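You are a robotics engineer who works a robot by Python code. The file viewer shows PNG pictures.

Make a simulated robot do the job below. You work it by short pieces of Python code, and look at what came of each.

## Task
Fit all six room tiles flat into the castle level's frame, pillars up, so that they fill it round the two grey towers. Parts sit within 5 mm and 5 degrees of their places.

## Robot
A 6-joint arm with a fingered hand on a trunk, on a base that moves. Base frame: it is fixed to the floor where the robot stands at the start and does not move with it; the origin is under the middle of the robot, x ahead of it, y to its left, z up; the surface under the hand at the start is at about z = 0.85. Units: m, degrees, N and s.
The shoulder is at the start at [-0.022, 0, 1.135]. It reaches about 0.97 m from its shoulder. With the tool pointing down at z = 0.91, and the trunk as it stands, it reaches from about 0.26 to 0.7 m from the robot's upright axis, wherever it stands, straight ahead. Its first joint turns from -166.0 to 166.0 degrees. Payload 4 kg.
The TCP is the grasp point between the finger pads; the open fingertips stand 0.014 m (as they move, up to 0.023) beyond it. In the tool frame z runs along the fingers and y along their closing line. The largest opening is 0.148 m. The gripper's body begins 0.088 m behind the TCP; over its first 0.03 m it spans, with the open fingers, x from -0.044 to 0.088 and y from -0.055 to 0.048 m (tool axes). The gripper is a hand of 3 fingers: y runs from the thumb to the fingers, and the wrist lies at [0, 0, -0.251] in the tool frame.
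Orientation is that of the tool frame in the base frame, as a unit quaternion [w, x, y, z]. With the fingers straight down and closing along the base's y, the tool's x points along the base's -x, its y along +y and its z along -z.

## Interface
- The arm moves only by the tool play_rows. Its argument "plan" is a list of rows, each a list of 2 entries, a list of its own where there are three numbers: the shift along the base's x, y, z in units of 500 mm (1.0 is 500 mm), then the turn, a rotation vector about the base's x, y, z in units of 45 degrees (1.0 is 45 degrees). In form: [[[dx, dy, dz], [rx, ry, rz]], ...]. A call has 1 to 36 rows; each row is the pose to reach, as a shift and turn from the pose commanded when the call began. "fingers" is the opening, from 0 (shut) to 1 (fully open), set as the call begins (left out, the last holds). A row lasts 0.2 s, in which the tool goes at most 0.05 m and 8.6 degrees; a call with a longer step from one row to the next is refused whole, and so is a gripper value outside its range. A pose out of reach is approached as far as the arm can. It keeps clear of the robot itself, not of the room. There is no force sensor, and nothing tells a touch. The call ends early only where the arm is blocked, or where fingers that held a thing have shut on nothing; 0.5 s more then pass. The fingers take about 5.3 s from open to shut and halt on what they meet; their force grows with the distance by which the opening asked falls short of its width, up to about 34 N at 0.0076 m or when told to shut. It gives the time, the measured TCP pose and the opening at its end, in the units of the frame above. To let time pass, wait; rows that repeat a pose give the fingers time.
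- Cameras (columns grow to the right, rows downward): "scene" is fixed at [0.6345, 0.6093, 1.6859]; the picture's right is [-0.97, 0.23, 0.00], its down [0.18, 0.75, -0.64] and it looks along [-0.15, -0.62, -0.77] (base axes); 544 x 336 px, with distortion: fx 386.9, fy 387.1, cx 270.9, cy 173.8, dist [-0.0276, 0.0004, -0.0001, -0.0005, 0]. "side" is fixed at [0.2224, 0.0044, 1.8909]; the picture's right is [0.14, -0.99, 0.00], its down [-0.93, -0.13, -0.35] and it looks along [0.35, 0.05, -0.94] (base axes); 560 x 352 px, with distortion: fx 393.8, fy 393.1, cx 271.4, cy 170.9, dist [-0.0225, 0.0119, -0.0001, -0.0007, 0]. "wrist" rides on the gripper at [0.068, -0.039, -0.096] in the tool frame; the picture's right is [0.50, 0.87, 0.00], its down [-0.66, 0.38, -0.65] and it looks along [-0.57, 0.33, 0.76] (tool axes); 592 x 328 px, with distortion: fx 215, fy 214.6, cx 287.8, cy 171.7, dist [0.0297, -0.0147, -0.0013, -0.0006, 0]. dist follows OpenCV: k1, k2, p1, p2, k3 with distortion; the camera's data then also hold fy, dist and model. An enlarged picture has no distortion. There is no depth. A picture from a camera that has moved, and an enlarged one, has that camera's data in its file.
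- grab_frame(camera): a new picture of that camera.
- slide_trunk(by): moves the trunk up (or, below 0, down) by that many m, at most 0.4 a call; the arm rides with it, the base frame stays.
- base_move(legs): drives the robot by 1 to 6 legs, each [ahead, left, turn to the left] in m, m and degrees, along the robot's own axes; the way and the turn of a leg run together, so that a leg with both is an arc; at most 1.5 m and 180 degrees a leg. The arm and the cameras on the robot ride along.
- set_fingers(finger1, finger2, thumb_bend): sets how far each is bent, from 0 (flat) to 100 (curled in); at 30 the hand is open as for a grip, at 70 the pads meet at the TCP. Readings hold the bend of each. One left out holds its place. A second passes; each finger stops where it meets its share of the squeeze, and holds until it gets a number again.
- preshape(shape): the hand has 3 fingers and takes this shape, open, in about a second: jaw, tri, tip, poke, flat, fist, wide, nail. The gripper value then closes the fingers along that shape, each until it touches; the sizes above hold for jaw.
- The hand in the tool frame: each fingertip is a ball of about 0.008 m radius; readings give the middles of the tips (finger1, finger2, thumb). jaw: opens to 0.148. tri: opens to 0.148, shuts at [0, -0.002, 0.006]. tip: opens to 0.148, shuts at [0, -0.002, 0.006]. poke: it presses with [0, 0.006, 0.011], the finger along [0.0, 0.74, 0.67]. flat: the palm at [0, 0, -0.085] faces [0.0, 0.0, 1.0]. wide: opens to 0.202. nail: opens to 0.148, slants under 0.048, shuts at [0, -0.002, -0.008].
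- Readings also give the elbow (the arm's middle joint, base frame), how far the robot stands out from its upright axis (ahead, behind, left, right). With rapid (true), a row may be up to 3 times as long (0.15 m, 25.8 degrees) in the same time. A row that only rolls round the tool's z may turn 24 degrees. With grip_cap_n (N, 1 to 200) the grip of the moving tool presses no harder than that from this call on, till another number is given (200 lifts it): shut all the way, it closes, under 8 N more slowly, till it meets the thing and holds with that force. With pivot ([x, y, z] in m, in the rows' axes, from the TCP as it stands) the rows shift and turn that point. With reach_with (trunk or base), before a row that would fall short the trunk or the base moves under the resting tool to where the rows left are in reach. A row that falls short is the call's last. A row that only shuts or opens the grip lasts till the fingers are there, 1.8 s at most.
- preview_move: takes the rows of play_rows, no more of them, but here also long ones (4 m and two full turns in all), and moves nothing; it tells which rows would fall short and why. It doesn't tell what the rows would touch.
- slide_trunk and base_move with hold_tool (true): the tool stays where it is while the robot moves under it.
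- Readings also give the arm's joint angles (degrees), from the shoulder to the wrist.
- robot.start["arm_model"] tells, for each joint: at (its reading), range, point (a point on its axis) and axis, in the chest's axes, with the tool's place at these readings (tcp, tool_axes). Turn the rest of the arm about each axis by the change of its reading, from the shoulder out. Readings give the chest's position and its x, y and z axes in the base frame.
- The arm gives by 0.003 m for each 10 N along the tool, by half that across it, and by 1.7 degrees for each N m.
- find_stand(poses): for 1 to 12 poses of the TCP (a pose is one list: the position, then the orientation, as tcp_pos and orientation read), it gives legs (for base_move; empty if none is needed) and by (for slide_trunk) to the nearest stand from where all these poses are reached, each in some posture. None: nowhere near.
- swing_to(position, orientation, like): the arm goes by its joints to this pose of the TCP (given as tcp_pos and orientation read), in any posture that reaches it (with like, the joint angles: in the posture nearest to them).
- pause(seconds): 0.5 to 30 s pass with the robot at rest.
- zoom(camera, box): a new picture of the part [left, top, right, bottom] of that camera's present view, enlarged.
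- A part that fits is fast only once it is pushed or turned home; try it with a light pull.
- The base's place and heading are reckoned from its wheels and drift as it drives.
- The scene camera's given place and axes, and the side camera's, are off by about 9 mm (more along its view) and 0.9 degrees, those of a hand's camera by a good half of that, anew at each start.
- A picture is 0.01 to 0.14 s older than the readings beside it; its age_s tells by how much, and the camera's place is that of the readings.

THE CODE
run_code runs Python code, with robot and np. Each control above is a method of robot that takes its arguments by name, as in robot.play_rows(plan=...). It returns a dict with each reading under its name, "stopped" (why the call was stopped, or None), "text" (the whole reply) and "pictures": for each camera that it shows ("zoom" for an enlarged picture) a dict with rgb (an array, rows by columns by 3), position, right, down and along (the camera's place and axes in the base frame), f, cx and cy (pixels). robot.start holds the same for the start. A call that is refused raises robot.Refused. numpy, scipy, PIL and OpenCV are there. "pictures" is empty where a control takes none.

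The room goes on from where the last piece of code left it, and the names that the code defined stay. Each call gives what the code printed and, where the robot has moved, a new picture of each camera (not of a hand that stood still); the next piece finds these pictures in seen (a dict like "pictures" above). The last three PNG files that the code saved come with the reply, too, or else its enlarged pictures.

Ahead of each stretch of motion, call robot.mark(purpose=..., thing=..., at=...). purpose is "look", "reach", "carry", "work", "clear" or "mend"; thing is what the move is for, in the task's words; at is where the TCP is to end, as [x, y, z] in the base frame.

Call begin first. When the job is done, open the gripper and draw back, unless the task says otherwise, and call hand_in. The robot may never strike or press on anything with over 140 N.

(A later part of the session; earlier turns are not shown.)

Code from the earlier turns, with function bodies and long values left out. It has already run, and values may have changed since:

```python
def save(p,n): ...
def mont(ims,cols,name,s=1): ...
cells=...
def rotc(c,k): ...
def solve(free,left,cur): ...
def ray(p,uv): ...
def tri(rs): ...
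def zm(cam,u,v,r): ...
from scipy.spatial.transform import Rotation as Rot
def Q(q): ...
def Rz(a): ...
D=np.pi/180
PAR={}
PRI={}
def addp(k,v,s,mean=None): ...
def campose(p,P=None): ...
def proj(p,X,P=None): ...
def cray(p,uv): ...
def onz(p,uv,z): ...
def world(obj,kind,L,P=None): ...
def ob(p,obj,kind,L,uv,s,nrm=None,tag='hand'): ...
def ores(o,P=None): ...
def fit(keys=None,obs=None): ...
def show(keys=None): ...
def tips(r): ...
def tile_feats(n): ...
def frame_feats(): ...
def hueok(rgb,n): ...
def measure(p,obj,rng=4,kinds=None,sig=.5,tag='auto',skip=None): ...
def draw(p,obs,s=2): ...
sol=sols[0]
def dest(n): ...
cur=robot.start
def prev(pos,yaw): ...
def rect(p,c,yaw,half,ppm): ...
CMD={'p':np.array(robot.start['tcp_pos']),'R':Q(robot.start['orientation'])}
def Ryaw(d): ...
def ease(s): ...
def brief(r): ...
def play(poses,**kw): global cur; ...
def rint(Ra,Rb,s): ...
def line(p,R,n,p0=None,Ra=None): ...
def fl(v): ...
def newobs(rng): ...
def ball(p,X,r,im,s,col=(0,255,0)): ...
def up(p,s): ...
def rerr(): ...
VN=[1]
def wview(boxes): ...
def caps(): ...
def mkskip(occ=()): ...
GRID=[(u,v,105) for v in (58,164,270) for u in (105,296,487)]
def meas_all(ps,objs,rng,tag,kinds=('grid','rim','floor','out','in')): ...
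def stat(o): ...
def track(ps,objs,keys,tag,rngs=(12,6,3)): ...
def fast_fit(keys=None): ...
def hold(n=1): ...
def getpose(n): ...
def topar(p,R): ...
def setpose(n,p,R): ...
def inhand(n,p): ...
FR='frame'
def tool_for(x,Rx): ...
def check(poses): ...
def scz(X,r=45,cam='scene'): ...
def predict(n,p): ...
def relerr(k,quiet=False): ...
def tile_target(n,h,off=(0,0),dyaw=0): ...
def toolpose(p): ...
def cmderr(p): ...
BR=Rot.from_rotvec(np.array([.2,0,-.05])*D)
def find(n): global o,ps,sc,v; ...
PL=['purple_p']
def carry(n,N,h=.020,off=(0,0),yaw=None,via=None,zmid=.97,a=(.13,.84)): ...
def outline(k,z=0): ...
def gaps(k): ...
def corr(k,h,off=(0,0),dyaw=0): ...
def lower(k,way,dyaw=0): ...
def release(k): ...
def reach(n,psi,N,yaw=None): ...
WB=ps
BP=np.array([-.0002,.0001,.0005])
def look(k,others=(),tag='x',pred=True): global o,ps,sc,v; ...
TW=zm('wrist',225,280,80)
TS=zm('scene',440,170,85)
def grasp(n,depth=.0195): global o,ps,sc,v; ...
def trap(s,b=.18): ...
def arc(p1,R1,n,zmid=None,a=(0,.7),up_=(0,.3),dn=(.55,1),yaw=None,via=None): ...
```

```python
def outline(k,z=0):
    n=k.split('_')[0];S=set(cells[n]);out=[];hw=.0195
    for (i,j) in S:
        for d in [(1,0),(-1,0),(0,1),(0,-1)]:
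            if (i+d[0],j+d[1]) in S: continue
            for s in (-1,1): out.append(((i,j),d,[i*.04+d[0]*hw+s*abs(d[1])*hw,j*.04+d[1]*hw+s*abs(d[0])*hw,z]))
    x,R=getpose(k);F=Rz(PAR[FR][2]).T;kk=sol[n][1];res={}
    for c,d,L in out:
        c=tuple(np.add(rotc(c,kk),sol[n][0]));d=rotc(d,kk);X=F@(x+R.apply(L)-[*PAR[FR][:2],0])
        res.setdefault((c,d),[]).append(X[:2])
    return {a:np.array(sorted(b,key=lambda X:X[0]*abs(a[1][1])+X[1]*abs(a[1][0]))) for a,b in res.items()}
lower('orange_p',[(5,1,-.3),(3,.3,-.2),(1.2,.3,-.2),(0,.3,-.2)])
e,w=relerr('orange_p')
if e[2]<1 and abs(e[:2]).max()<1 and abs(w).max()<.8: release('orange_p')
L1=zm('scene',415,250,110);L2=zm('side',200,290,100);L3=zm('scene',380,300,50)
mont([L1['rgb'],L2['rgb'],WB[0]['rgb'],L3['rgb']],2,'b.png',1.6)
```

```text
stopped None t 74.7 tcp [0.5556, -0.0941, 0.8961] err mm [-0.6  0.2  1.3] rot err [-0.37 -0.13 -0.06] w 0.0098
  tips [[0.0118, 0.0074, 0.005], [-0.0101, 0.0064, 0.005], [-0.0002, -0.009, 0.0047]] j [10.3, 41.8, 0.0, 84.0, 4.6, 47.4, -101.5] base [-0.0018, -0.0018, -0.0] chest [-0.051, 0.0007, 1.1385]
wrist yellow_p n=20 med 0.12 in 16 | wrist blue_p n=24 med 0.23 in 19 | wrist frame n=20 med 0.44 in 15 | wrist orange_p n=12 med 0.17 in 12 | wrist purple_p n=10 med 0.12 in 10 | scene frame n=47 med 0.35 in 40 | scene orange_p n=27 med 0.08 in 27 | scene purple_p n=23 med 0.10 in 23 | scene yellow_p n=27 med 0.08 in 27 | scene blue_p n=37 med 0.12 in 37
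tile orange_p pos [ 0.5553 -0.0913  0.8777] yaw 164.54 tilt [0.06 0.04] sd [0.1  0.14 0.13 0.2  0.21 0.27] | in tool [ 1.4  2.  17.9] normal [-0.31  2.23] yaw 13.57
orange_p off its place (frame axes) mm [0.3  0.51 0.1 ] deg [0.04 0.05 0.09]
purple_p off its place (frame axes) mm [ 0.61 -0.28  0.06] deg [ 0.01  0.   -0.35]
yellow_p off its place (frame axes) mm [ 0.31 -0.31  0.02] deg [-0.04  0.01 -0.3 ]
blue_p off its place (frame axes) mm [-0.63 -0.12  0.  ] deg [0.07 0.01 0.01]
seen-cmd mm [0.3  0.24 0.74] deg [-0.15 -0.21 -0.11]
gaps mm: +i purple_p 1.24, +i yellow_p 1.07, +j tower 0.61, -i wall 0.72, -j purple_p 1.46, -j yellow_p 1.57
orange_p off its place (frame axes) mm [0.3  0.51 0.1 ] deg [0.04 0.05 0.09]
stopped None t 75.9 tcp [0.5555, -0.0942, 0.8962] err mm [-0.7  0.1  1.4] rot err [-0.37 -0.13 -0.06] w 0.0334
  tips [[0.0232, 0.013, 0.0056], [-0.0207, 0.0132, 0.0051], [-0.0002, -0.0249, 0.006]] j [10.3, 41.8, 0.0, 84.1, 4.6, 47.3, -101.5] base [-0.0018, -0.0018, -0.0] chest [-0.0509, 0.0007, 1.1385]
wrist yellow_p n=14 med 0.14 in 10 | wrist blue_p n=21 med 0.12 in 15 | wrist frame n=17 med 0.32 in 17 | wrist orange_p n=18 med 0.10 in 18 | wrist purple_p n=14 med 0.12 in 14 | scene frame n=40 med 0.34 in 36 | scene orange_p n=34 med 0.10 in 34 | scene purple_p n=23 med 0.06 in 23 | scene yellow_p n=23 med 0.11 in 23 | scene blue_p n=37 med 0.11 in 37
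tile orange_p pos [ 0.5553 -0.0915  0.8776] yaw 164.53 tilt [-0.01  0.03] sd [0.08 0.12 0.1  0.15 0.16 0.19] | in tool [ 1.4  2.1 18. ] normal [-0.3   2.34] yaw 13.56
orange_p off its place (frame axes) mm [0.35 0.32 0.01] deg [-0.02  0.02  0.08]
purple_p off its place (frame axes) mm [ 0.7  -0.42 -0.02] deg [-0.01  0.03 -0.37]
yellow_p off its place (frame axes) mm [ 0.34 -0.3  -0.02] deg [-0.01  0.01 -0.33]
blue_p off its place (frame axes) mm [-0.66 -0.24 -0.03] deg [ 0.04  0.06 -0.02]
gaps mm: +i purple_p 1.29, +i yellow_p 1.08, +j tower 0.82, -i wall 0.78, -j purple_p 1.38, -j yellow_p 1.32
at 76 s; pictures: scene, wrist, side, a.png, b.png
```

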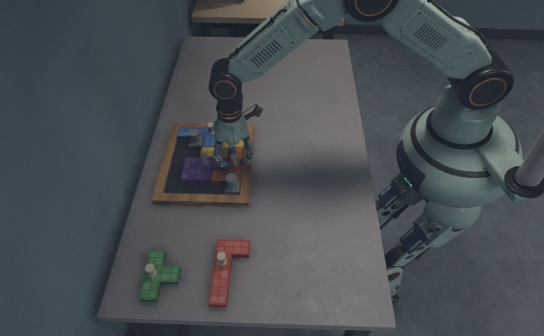

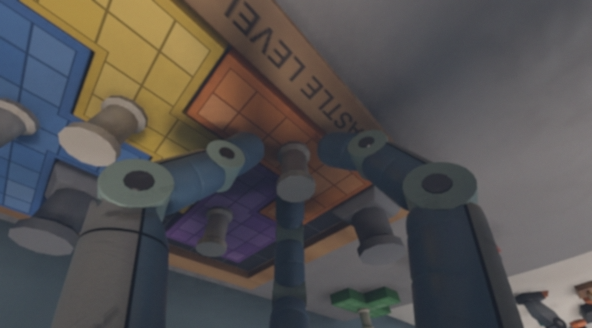

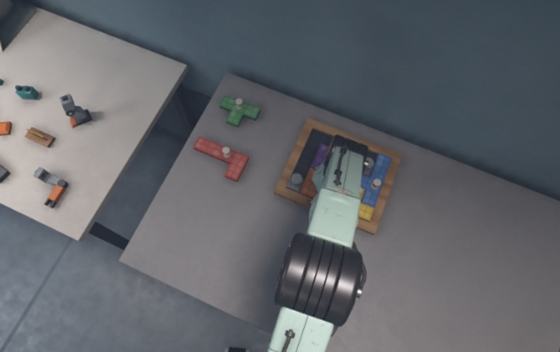

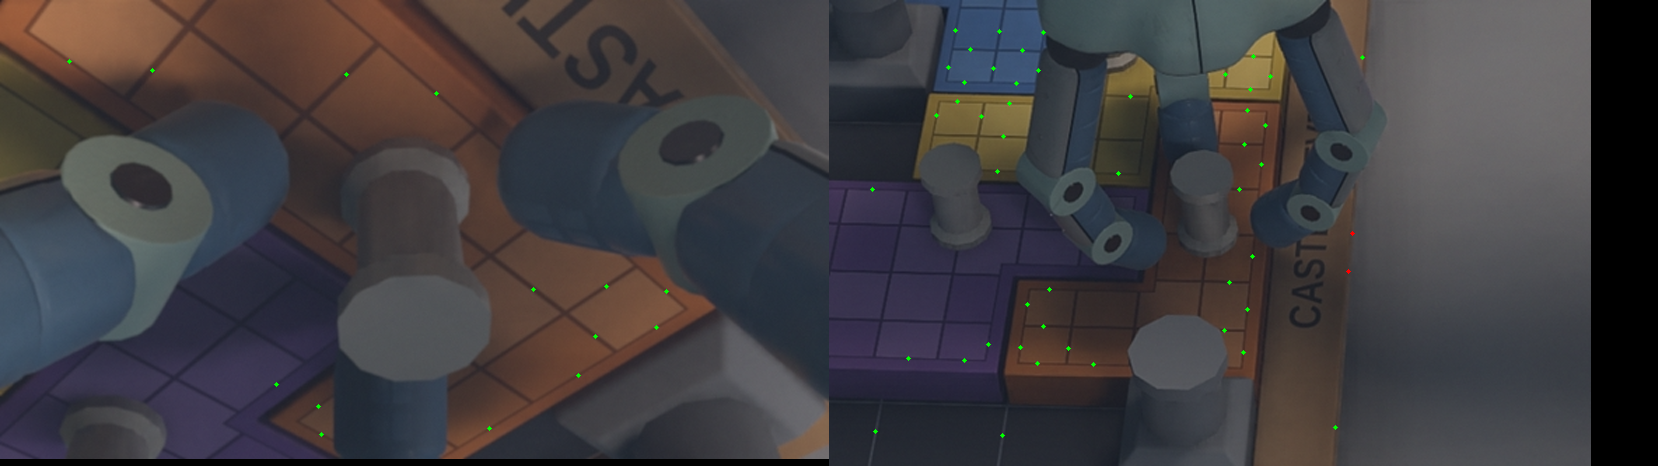

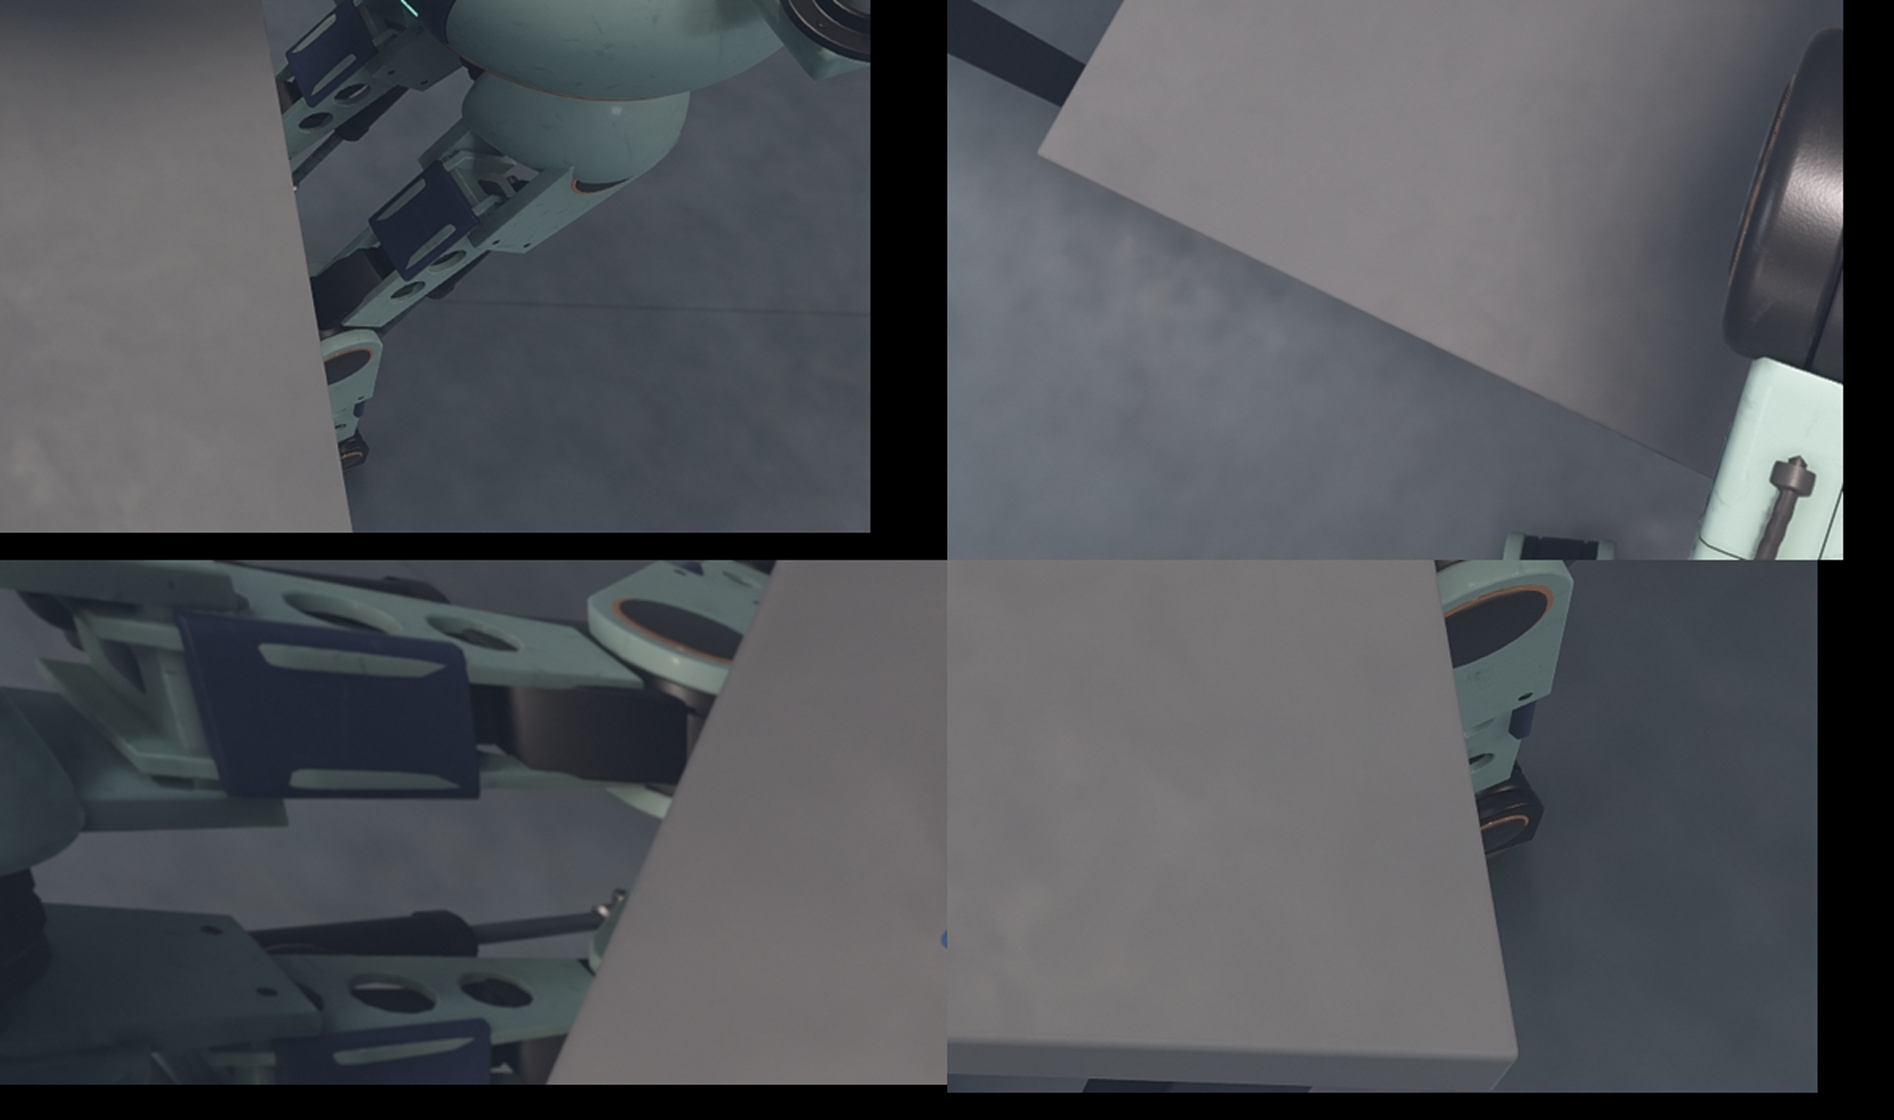

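```python
W=WB[0]
def w_(uv): return cray(W,np.array(uv)/1.6-[0,350])
def s_(uv): return cray(L1,np.array(uv)/1.6)
print('hole2',tri([w_((476,633)),s_((408,290))]))
print('hole1',tri([w_((343,613)),s_((446,259))]))
print('plate corner',tri([w_((465,645)),s_((407,280))]))
print('disc end',tri([w_((613,608)),s_((372,353))]))
for uv in [(1508,533),(1612,543)]:
    print('knee front',[onz(L2,np.array(uv)/1.6-[592,0],z) for z in (.3,.35,.4,.45)])
print('table corner',onz(L2,np.array((1038,152))/1.6-[592,0],.853),'edge',onz(L2,np.array((1700,474))/1.6-[592,0],.853))
for uv in [(1088,1080),(1310,1088),(1517,1055),(1490,1091)]:
    print('leg',[onz(L3,np.array(uv)/1.6-[592,350],z) for z in (.853,.82,.75,.7)])
print('other corner',onz(dict(robot.start['pictures']['side'],cam='side'),(81,240),.853))
for uv in [(1085,67),(1062,105),(973,0),(947,50)]:
    print('other leg',[onz(L2,np.array(uv)/1.6-[592,0],z) for z in (.8,.7,.6,.5,.3)])
M1=zm('scene',250,320,160);M2=zm('side',130,190,110);M3=zm('scene',355,325,40);M4=zm('scene',270,20,100)
mont([np.clip(m['rgb']*1.6,0,255) for m in (M1,M2,M3,M4)],2,'b.png',1.6)
```

```text
hole2 (array([-0.0051,  0.1103,  0.4451]), [np.float64(0.0007393294442491073), np.float64(0.0007393294442491899)])
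hole1 (array([-0.0208,  0.1153,  0.5056]), [np.float64(0.0008191723358148201), np.float64(0.0008191723358147047)])
plate corner (array([0.0018, 0.1099, 0.4655]), [np.float64(0.0013075593232838626), np.float64(0.001307559323283946)])
disc end (array([0.0042, 0.1193, 0.3387]), [np.float64(0.0004830456991225494), np.float64(0.00048304569912236117)])
knee front [array([0.1022, 0.1538, 0.3   ]), array([0.106 , 0.1491, 0.35  ]), array([0.1098, 0.1445, 0.4   ]), array([0.1135, 0.1399, 0.45  ])]
knee front [array([0.1069, 0.0658, 0.3   ]), array([0.1105, 0.064 , 0.35  ]), array([0.1142, 0.0621, 0.4   ]), array([0.1178, 0.0603, 0.45  ])]
table corner [0.3075 0.4148 0.853 ] edge [0.1886 0.0025 0.853 ]
leg [array([0.4132, 0.3964, 0.853 ]), array([0.4044, 0.3879, 0.82  ]), array([0.386 , 0.3699, 0.75  ]), array([0.3728, 0.3571, 0.7   ])]
leg [array([0.3605, 0.4114, 0.853 ]), array([0.3497, 0.4036, 0.82  ]), array([0.3268, 0.3869, 0.75  ]), array([0.3105, 0.3749, 0.7   ])]
leg [array([0.3072, 0.4165, 0.853 ]), array([0.2943, 0.4088, 0.82  ]), array([0.2669, 0.3925, 0.75  ]), array([0.2474, 0.3809, 0.7   ])]
leg [array([0.3176, 0.4228, 0.853 ]), array([0.3051, 0.4154, 0.82  ]), array([0.2786, 0.3997, 0.75  ]), array([0.2596, 0.3884, 0.7   ])]
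other corner [0.346  0.5277 0.853 ]
other leg [array([0.3673, 0.4209, 0.8   ]), array([0.3805, 0.4589, 0.7   ]), array([0.3937, 0.4969, 0.6   ]), array([0.407 , 0.5348, 0.5   ]), array([0.4334, 0.6107, 0.3   ])]
other leg [array([0.3421, 0.4288, 0.8   ]), array([0.353 , 0.4675, 0.7   ]), array([0.3639, 0.5062, 0.6   ]), array([0.3748, 0.5449, 0.5   ]), array([0.3966, 0.6222, 0.3   ])]
other leg [array([0.3989, 0.5033, 0.8   ]), array([0.415 , 0.5488, 0.7   ]), array([0.4311, 0.5943, 0.6   ]), array([0.4472, 0.6398, 0.5   ]), array([0.4795, 0.7308, 0.3   ])]
other leg [array([0.3654, 0.5103, 0.8   ]), array([0.3785, 0.5564, 0.7   ]), array([0.3915, 0.6026, 0.6   ]), array([0.4046, 0.6487, 0.5   ]), array([0.4306, 0.741 , 0.3   ])]
at 76 s; pictures: b.png
```

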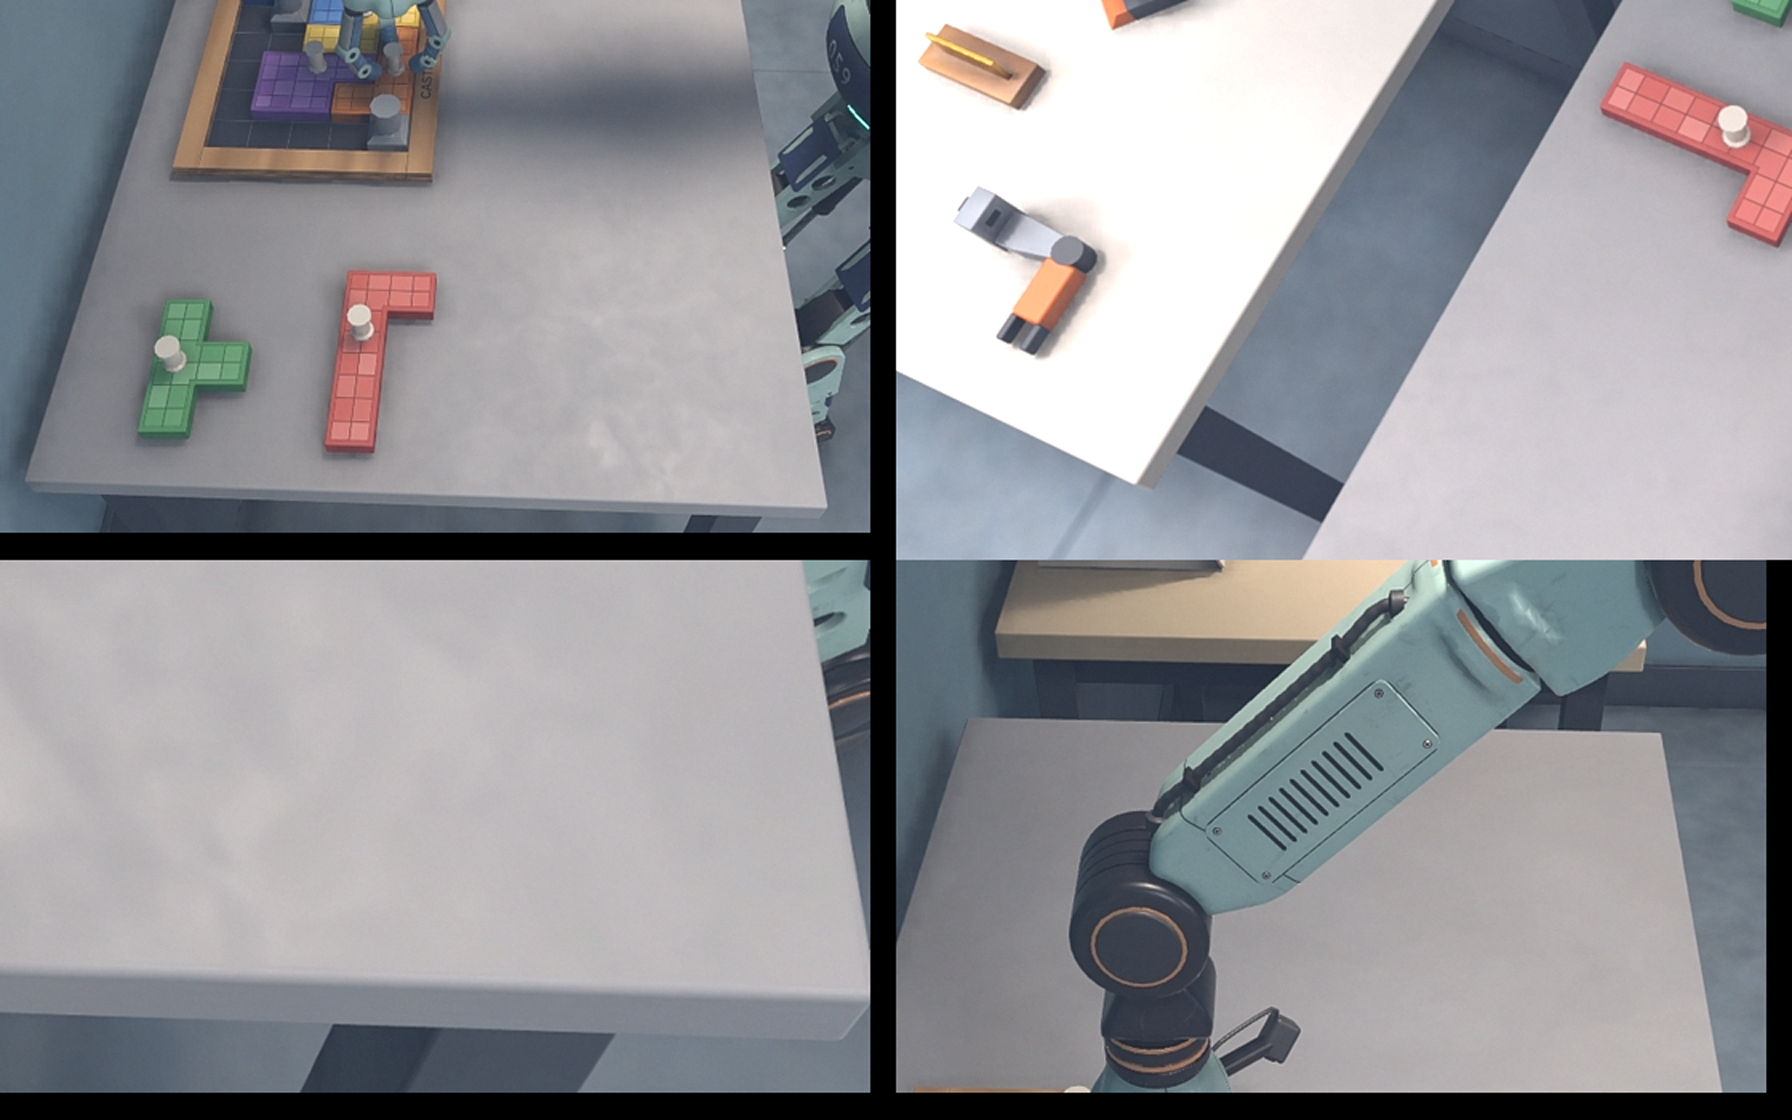

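```python
tg=CMD['p']+[-.02,.05,0];tg[2]=.99
robot.mark(purpose='clear',thing='orange room tile',at=fl(tg))
poses=arc(tg,BR*Ryaw(-30),12,zmid=.99,a=(.36,1),up_=(0,.75),dn=(.9,1));check(poses)
play(poses)
robot.mark(purpose='reach',thing='red room tile',at=fl([*PAR['red'][:2],.888]))
before=cur
cur=robot.base_move(legs=[[0.118,0.174,0]])
print(cur['text'])
for k,p in cur['pictures'].items(): print(k,{a:b for a,b in p.items() if a in('position','along','right')})
```

```text
max step 0.016 5.46480623091199
stopped None t 78.8 tcp [0.5368, -0.0445, 0.9909] err mm [ 0.6 -0.2  0.9] rot err [-0.06  0.08 -0.08] w 0.0331
  tips [[0.0217, 0.0128, 0.006], [-0.0207, 0.0132, 0.0051], [-0.0002, -0.0249, 0.006]] j [4.8, 30.1, 0.0, 88.2, 0.9, 54.7, -65.1] base [-0.0018, -0.0018, -0.0] chest [-0.0508, 0.0008, 1.1385]
time: 80.8
tcp_pos: [0.6565, 0.13, 0.9925]
orientation: [-0.001, 0.259, 0.966, 0.0]
grip_width: 0.0331
shape: jaw
bend: [61.0, 61.0, 61.0]
fingertips: [[0.0217, 0.0128, 0.006], [-0.0207, 0.0132, 0.0051], [-0.0002, -0.0249, 0.006]]
joint angles: [4.8, 30.1, 0.0, 88.2, 0.9, 54.7, -65.1]
elbow: [0.3533, 0.1524, 1.4113]
trunk travel left (down, up): [-0.283, 0.033]
robot x, y, heading: [0.1219, 0.17, 0.3]
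stands out: [0.602, 0.271, 0.355, 0.26]
chest position: [0.0692, 0.1729, 1.1382]
chest axes: [[0.9924, 0.0029, -0.1231], [-0.0031, 1.0, -0.0014], [0.1231, 0.0017, 0.9924]]
at 81 s; pictures: scene, wrist, side
```

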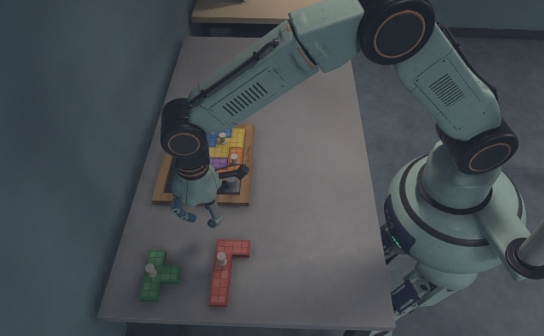

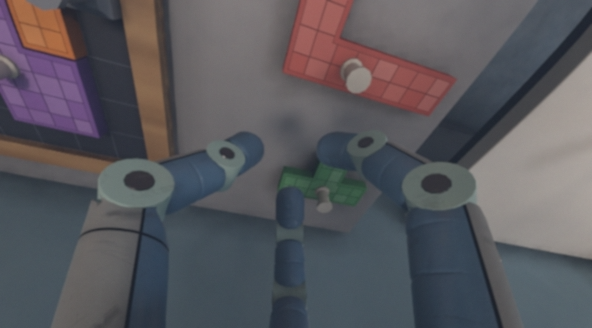

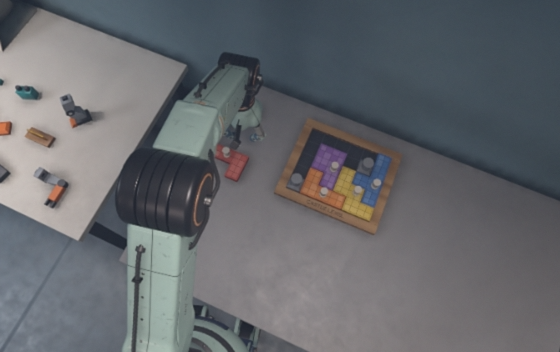

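```python
v,ps=wview(GRID);PRI[v]=(np.zeros(6),np.array([.005]*3+[.5*D]*3))
o=track(ps,['frame','red','green','purple_p','orange_p'],[v],'x',rngs=(12,8,5,3));show([v])
t,R=toolpose(ps[0]);print('seen tool',t,'reading',cur['tcp_pos'],((R*Q(cur['orientation']).inv()).as_rotvec()/D))
Rc=np.array([ps[0]['right'],ps[0]['down'],ps[0]['along']]).T;print('cam shift',Rc@PAR[v][:3],Rc@PAR[v][3:]/D)
CMD['p']=t-BP;CMD['R']=BR*R
for n in ('red','green'):
    for z in (.888,.97): print(n,z,prev([*PAR[n][:2],z],0).split('\n')[0],'|',prev([*dest(n)[:2],z],0).split('\n')[0])
sd=[zm('side',338,175,85),zm('scene',205,163,62)]
for n in PL: PRI[n]=(topar(*tile_target(n.split('_')[0],0)),np.array([.004,.004,.06,.001,.02,.02]))
o2=track(sd,[FR,*PL],PL,'x',rngs=(4,3))
for n in PL: relerr(n)
mont([draw(p,o,1.4) for p in (ps[0],ps[1])]+[draw(p,o2,1.4) for p in sd],2,'a.png')
```

```text
wrist frame n=24 med 0.30 in 24 | wrist purple_p n=33 med 0.06 in 33 | wrist orange_p n=10 med 0.45 in 10 | wrist red n=41 med 0.08 in 41 | wrist green n=23 med 0.12 in 23
v31 [ 0.0021  0.0002 -0.0006  0.001  -0.001   0.001 ] +- [0.0002 0.0002 0.0001 0.0008 0.0005 0.0003]
seen tool [0.6566 0.1315 0.9906] reading [0.6565, 0.13, 0.9925] [ 0.2076 -0.1312 -0.0068]
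cam shift [-0.0002  0.0021  0.0006] [-0.0065  0.0564 -0.0836]
red 0.888 every row is in reach | every row is in reach
red 0.97 every row is in reach | every row is in reach
green 0.888 every row is in reach | every row is in reach
green 0.97 every row is in reach | every row is in reach
side frame n=58 med 0.18 in 58 | side purple_p n=44 med 0.12 in 44 | side yellow_p n=47 med 0.10 in 47 | side blue_p n=46 med 0.08 in 46 | side orange_p n=36 med 0.08 in 36 | scene frame n=19 med 0.30 in 19 | scene purple_p n=11 med 0.06 in 11 | scene yellow_p n=40 med 0.09 in 40 | scene blue_p n=14 med 0.11 in 14 | scene orange_p n=14 med 0.09 in 14
purple_p off its place (frame axes) mm [ 0.76 -0.2   0.04] deg [-0.2   0.13 -0.34]
yellow_p off its place (frame axes) mm [ 0.4  -0.11  0.2 ] deg [ 0.   -0.03 -0.23]
blue_p off its place (frame axes) mm [-0.64 -0.03  0.04] deg [ 0.15  0.3  -0.  ]
orange_p off its place (frame axes) mm [0.4  0.46 0.17] deg [ 0.01 -0.12  0.16]
at 81 s; pictures: scene, wrist, side, a.png
```

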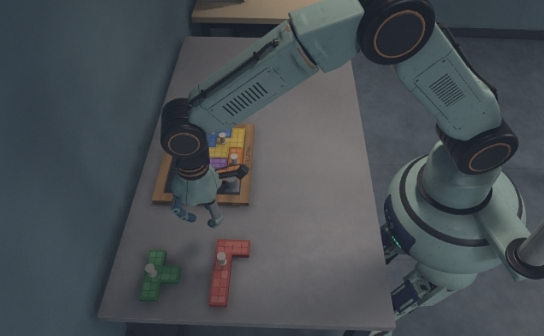

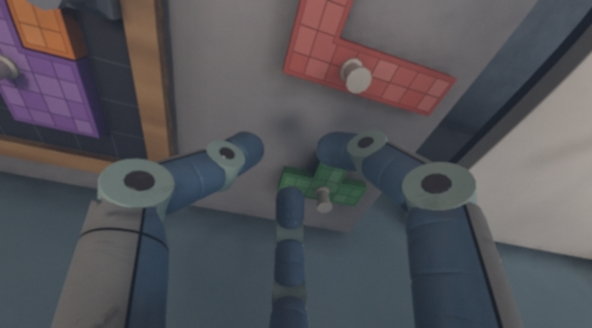

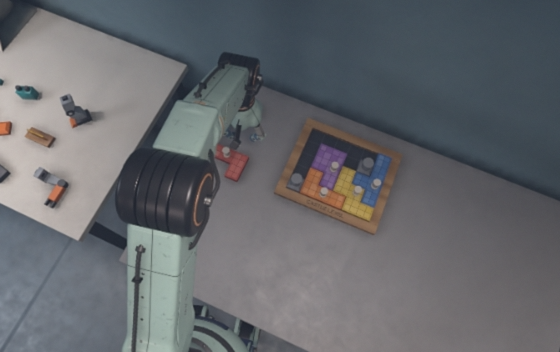

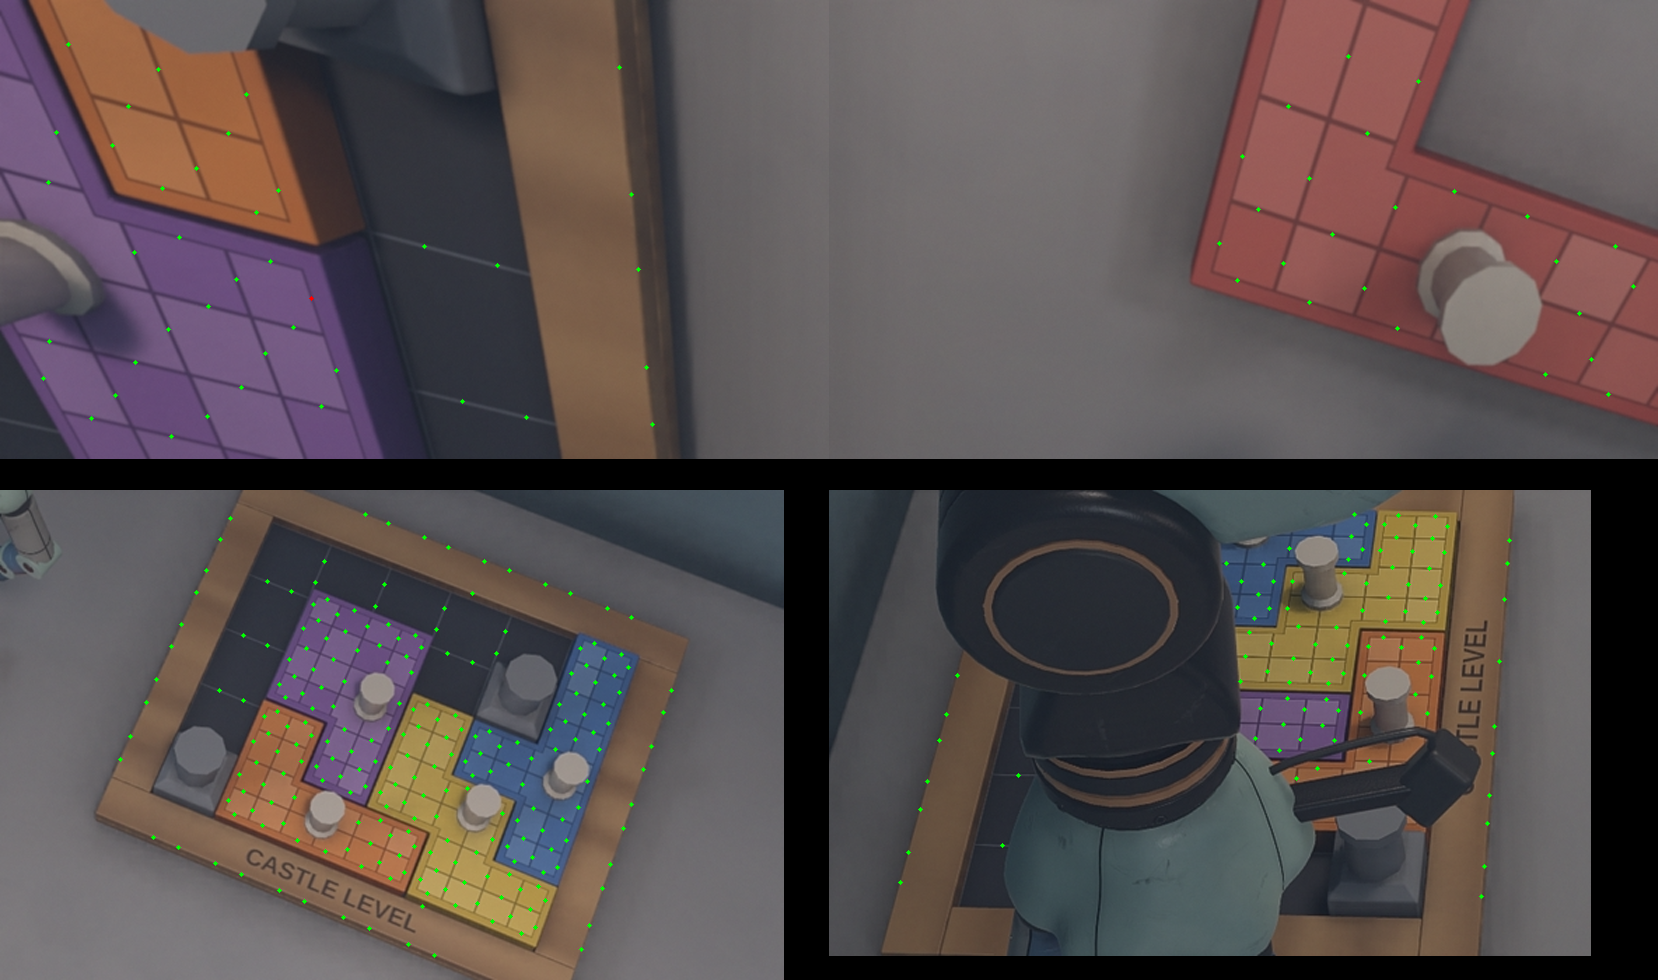

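```python
ODO=np.array([0,.0015,0]);VS=[.001]*3+[.12*D]*3
def wview(boxes):
    VN[0]+=1;v='v%d'%VN[0];addp(v,[0]*6,VS);ps=[]
    for b in boxes: p=zm('wrist',*b);p['view']=v;p['position']=p['position']+ODO;ps.append(p)
    return v,ps
tg=np.array([*PAR['red'][:2],.927])-BP*[1,1,0]
robot.mark(purpose='reach',thing='red room tile',at=fl([*tg[:2],.888]))
poses=line(tg,BR*Ryaw(-60.8),9);check(poses);play(poses);find('red')
if abs((PAR['red_s']-PAR['red'])[:2]).max()<.001 and sum(len(x['L']) for x in o if x['obj']=='red_s')>30: grasp('red')
```

```text
max step 0.0144 5.108309798880751
stopped None t 82.8 tcp [0.6358, 0.1833, 0.9261] err mm [-1.4 -4.2 -0.9] rot err [-0.5   0.17  0.34] w 0.0331
  tips [[0.0217, 0.0128, 0.006], [-0.0207, 0.0132, 0.0051], [-0.0002, -0.0249, 0.006]] j [-1.3, 33.0, 0.0, 95.3, -0.6, 44.8, -27.6] base [0.1204, 0.1707, 0.2] chest [0.0679, 0.171, 1.1397]
wrist red_s n=37 med 0.11 in 37 | wrist frame n=11 med 0.23 in 10 | scene red_s n=27 med 0.05 in 27
moved [0.0487 0.0259 0.0373]
seen-cmd mm [-1.25 -2.35 -0.18] deg [-0.4   0.03  0.29]
pillar from tool mm [  1.1   2.5 -58. ]
stopped None t 84.6 tcp [0.6355, 0.1848, 0.8895] err mm [-2.8 -3.3  1.3] rot err [-0.5   0.17  0.44] w 0.0331
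  tips [[0.0217, 0.0128, 0.006], [-0.0207, 0.0132, 0.0051], [-0.0002, -0.0249, 0.006]] j [-1.3, 36.9, 0.0, 95.6, -0.6, 40.7, -27.6] base [0.1204, 0.1707, 0.2] chest [0.0679, 0.1709, 1.1397]
stopped None t 86.3 tcp [0.6354, 0.1847, 0.8898] err mm [-2.9 -3.4  1.6] rot err [-0.4   0.12  0.44] w 0.0104
  tips [[0.0109, 0.0064, 0.0057], [-0.0111, 0.0067, 0.0061], [0.0006, -0.0099, 0.005]] j [-1.3, 36.8, 0.0, 95.7, -0.5, 40.6, -27.6] base [0.1204, 0.1707, 0.2] chest [0.0679, 0.1709, 1.1397]
wrist red_g n=27 med 0.21 in 27 | wrist frame n=14 med 0.33 in 13 | scene red_g n=18 med 0.05 in 18
tile red_g pos [0.6368 0.1872 0.8704] yaw -16.08 tilt [-0.17  1.53] sd [0.1  0.23 0.1  0.41 0.21 0.31] | in tool [ 1.1  1.1 19.2] normal [-0.71  1.36] yaw 135.55
seen-cmd mm [-1.85 -2.39  1.45] deg [-0.31 -0.01  0.32]
at 86 s; pictures: scene, wrist, side, a.png
```

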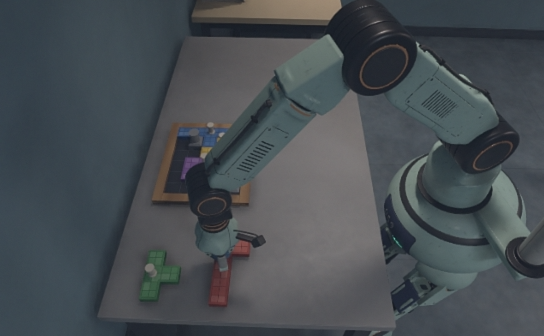

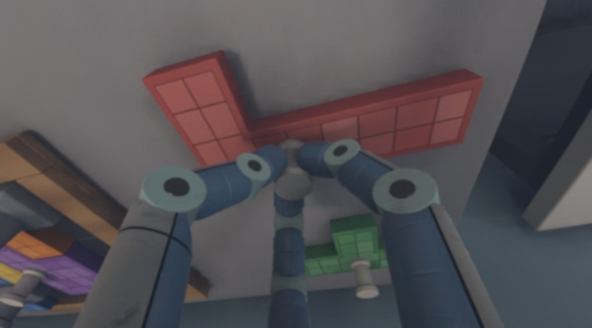

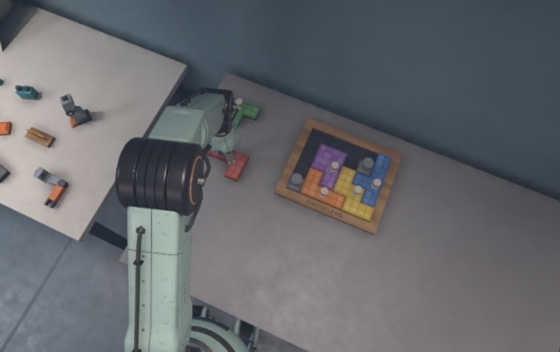

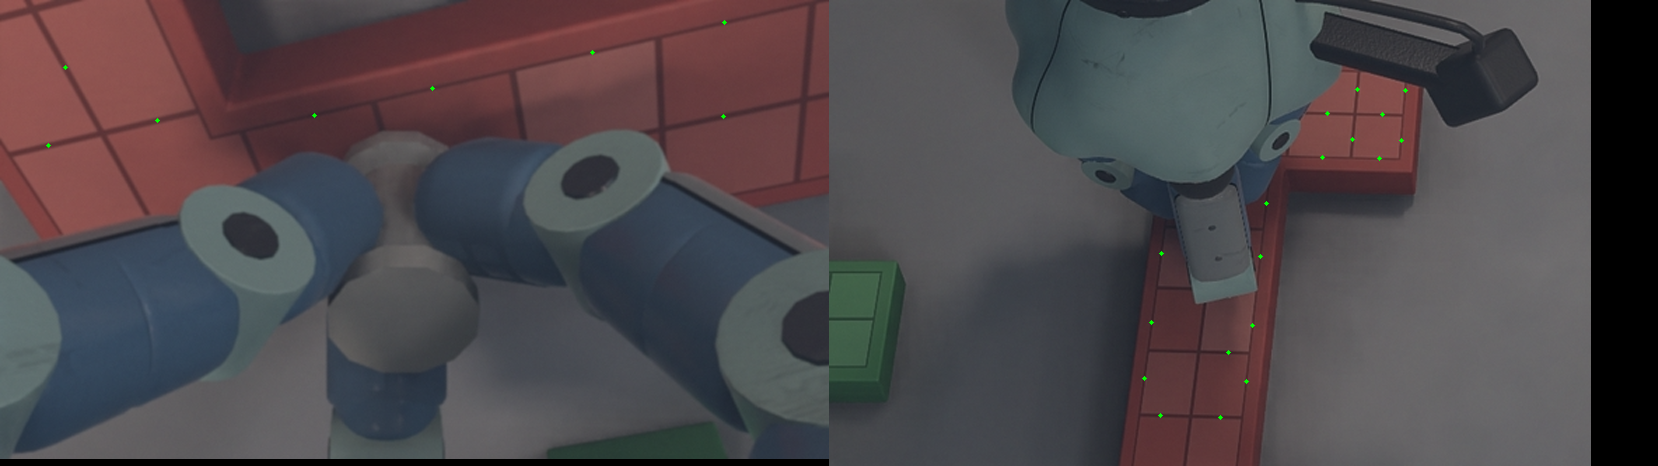

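```python
BP=np.array([-.0014,-.0022,.0006]);BR=Rot.from_rotvec(np.array([.33,0,-.25])*D)
carry('red',28,h=.024,off=(.0015,.001),a=(.14,.80),zmid=.972)
```

```text
max step 0.0195 7.337059445053853
stopped None t 92.3 tcp [0.6954, -0.0497, 0.9203] err mm [-1.3 -4.8  0.1] rot err [-0.16 -0.2   0.05] w 0.0105
  tips [[0.0111, 0.007, 0.0049], [-0.0101, 0.0069, 0.0059], [0.0006, -0.0099, 0.005]] j [21.3, 47.7, 0.0, 67.8, 4.9, 58.5, -143.3] base [0.1204, 0.1707, 0.2] chest [0.0679, 0.1709, 1.1397]
wrist frame n=7 med 0.09 in 6 | wrist red_p n=23 med 0.16 in 23 | wrist purple_p n=20 med 0.45 in 15 | wrist orange_p n=15 med 0.35 in 15 | scene frame n=27 med 0.36 in 27 | scene red_p n=44 med 0.11 in 44 | scene purple_p n=48 med 0.11 in 48 | scene yellow_p n=46 med 0.06 in 46 | scene orange_p n=29 med 0.19 in 29 | scene blue_p n=30 med 0.06 in 30
tile red_p pos [ 0.6934 -0.0451  0.9014] yaw 75.12 tilt [-0.98 -1.47] sd [0.06 0.1  0.08 0.18 0.29 0.18] | in tool [ 1.1  1.  19.2] normal [-0.25  3.2 ] yaw 134.69
red_p off its place (frame axes) mm [ 0.91  2.   23.71] deg [-0.56 -1.68  0.67]
purple_p off its place (frame axes) mm [ 0.66 -0.3   0.04] deg [-0.06  0.04 -0.34]
yellow_p off its place (frame axes) mm [ 0.48 -0.34 -0.01] deg [ 0.02 -0.03 -0.19]
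blue_p off its place (frame axes) mm [-0.52 -0.22 -0.01] deg [0.   0.01 0.04]
orange_p off its place (frame axes) mm [ 0.37  0.05 -0.08] deg [0.05 0.01 0.16]
seen-cmd mm [-1.85 -1.07  0.32] deg [ 0.06 -0.16  0.05]
gaps mm: +i wall -1.45, +j wall -2.04, -i purple_p 1.60, -i tower 2.38, -j orange_p 1.65, -j purple_p 2.41
at 92 s; pictures: scene, wrist, side, a.png
```

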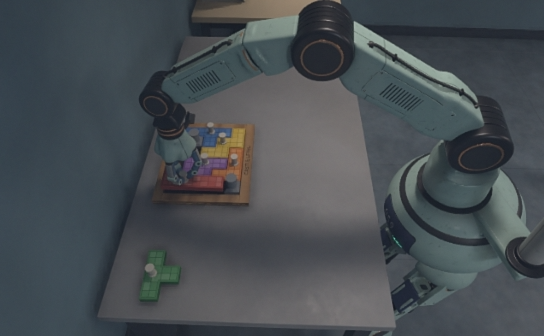

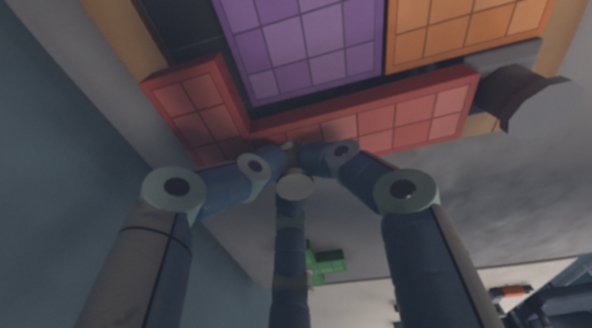

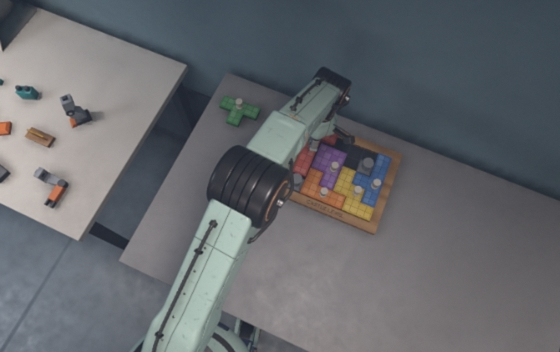

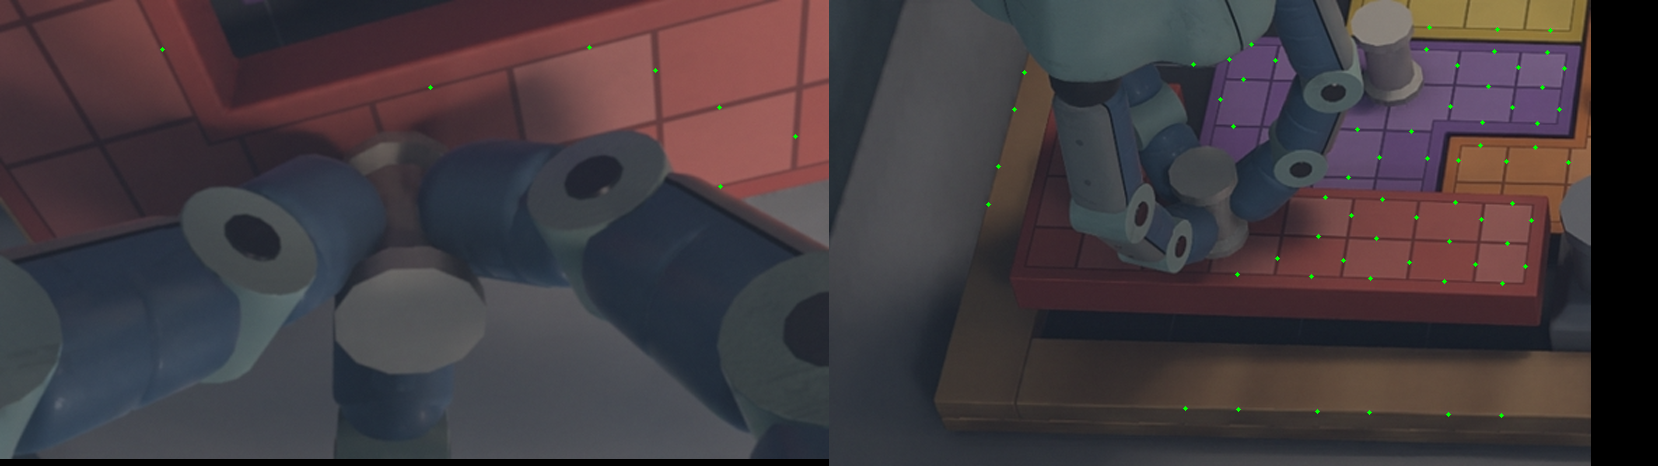

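```python
lower('red_p',[(22,1.4,1.6),(19.5,1.4,1.4),(17,1.4,1.4),(14.5,1.4,1.4),(12.5,1,1),(11.5,.1,.2),(10.8,-.7,-.3)])
```

```text
stopped None t 94.0 tcp [0.6939, -0.0503, 0.9088] err mm [-1.1 -3.3  1.6] rot err [-0.34 -0.26  0.16] w 0.0105
  tips [[0.0111, 0.007, 0.0049], [-0.0101, 0.0069, 0.0059], [0.0006, -0.0099, 0.005]] j [21.5, 50.0, 0.0, 65.5, 5.2, 60.2, -143.2] base [0.1204, 0.1707, 0.2] chest [0.0679, 0.1709, 1.1397]
wrist frame n=9 med 0.17 in 9 | wrist red_p n=24 med 0.19 in 24 | wrist purple_p n=22 med 0.43 in 17 | wrist orange_p n=16 med 0.32 in 16 | scene frame n=23 med 0.34 in 23 | scene red_p n=44 med 0.16 in 44 | scene purple_p n=48 med 0.16 in 48 | scene yellow_p n=44 med 0.06 in 44 | scene orange_p n=34 med 0.22 in 34 | scene blue_p n=30 med 0.07 in 30
tile red_p pos [ 0.6926 -0.0471  0.8891] yaw 74.48 tilt [-0.1  -0.09] sd [0.07 0.14 0.09 0.18 0.29 0.18] | in tool [ 1.1  0.9 19.2] normal [-0.24  3.14] yaw 134.81
red_p off its place (frame axes) mm [ 0.67 -0.21 11.42] deg [-0.07 -0.11  0.02]
purple_p off its place (frame axes) mm [ 0.59 -0.32  0.06] deg [-0.05  0.01 -0.33]
yellow_p off its place (frame axes) mm [ 0.48 -0.33 -0.01] deg [ 0.02 -0.03 -0.19]
blue_p off its place (frame axes) mm [-0.52 -0.22 -0.01] deg [0.   0.02 0.05]
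orange_p off its place (frame axes) mm [ 0.34  0.03 -0.09] deg [0.08 0.02 0.27]
seen-cmd mm [-0.59 -1.29  0.93] deg [-0.1  -0.28  0.19]
gaps mm: +i wall -0.16, +j wall 0.72, -i purple_p 0.81, -i tower 1.89, -j orange_p 0.51, -j purple_p 1.03
at 94 s; pictures: scene, wrist, side, a.png
```

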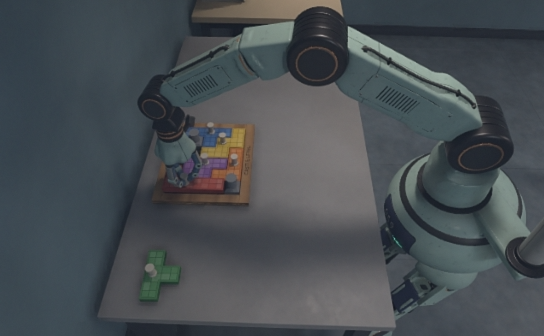

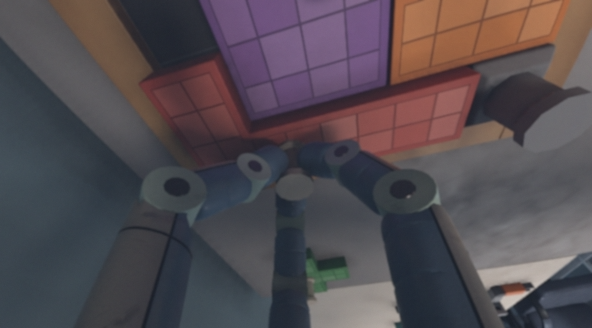

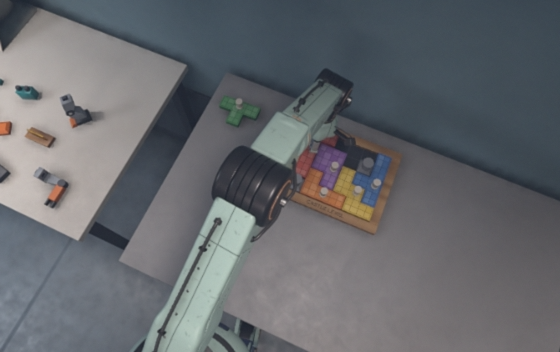

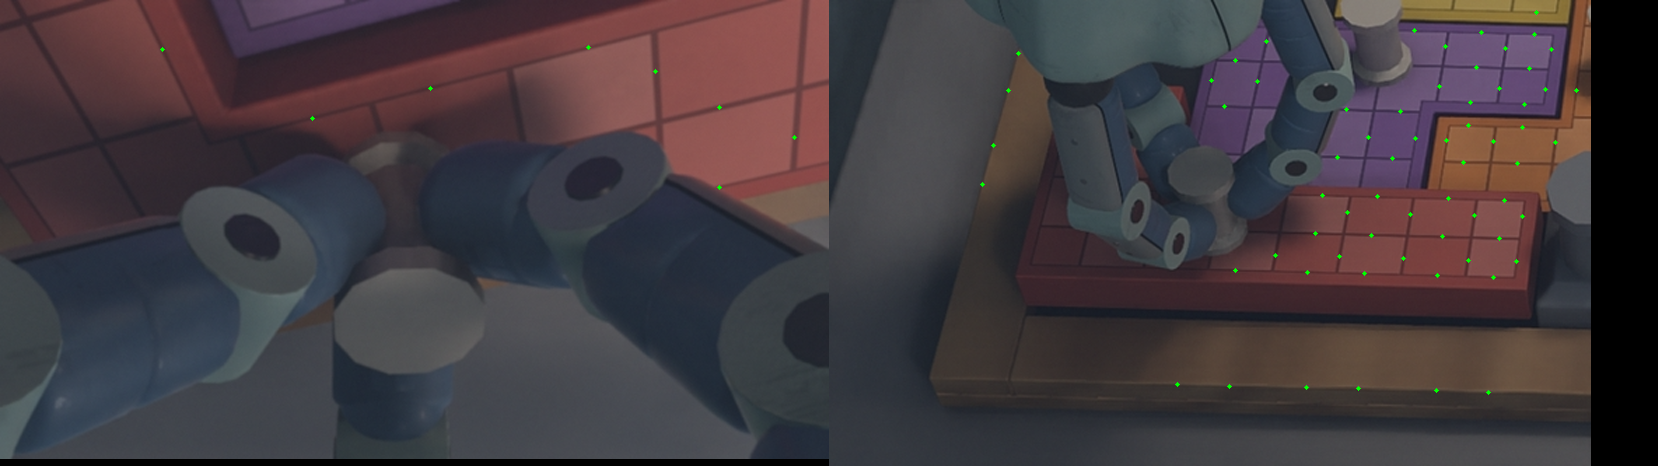

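```python
lower('red_p',[(11,-.1,-.2),(10,-.6,-.2),(8.7,-.6,-.2),(7.2,-.6,-.2),(5.7,-.5,-.2)])
```

```text
stopped None t 95.3 tcp [0.694, -0.0504, 0.9031] err mm [ 0.1 -3.7  1.6] rot err [-0.44 -0.35  0.19] w 0.0105
  tips [[0.0111, 0.007, 0.0049], [-0.0101, 0.0069, 0.0059], [0.0006, -0.0099, 0.005]] j [21.6, 50.1, 0.0, 66.3, 5.2, 59.2, -143.3] base [0.1204, 0.1707, 0.2] chest [0.0682, 0.1708, 1.1397]
wrist frame n=7 med 0.24 in 7 | wrist red_p n=23 med 0.16 in 23 | wrist purple_p n=19 med 0.43 in 15 | wrist orange_p n=16 med 0.40 in 16 | scene frame n=24 med 0.36 in 24 | scene red_p n=44 med 0.11 in 44 | scene purple_p n=50 med 0.14 in 50 | scene orange_p n=38 med 0.15 in 38 | scene yellow_p n=43 med 0.06 in 43 | scene blue_p n=28 med 0.06 in 28
tile red_p pos [ 0.6911 -0.0471  0.8833] yaw 74.46 tilt [0.17 0.48] sd [0.06 0.14 0.09 0.18 0.3  0.18] | in tool [ 1.1  1.  19.1] normal [-0.63  2.56] yaw 134.79
red_p off its place (frame axes) mm [-0.8  -0.59  5.68] deg [0.03 0.51 0.01]
purple_p off its place (frame axes) mm [ 0.04 -0.46  0.  ] deg [-0.06  0.04  0.09]
yellow_p off its place (frame axes) mm [ 0.48 -0.33 -0.01] deg [ 0.02 -0.03 -0.19]
blue_p off its place (frame axes) mm [-0.52 -0.22 -0.01] deg [0.   0.02 0.05]
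orange_p off its place (frame axes) mm [ 0.4   0.06 -0.08] deg [0.06 0.06 0.19]
seen-cmd mm [-1.01 -1.57  0.89] deg [-0.25 -0.41  0.19]
gaps mm: +i wall 1.49, +j wall 1.09, -i purple_p 0.11, -i tower 0.27, -j orange_p 0.24, -j purple_p 0.87
at 95 s; pictures: scene, wrist, side, a.png
```

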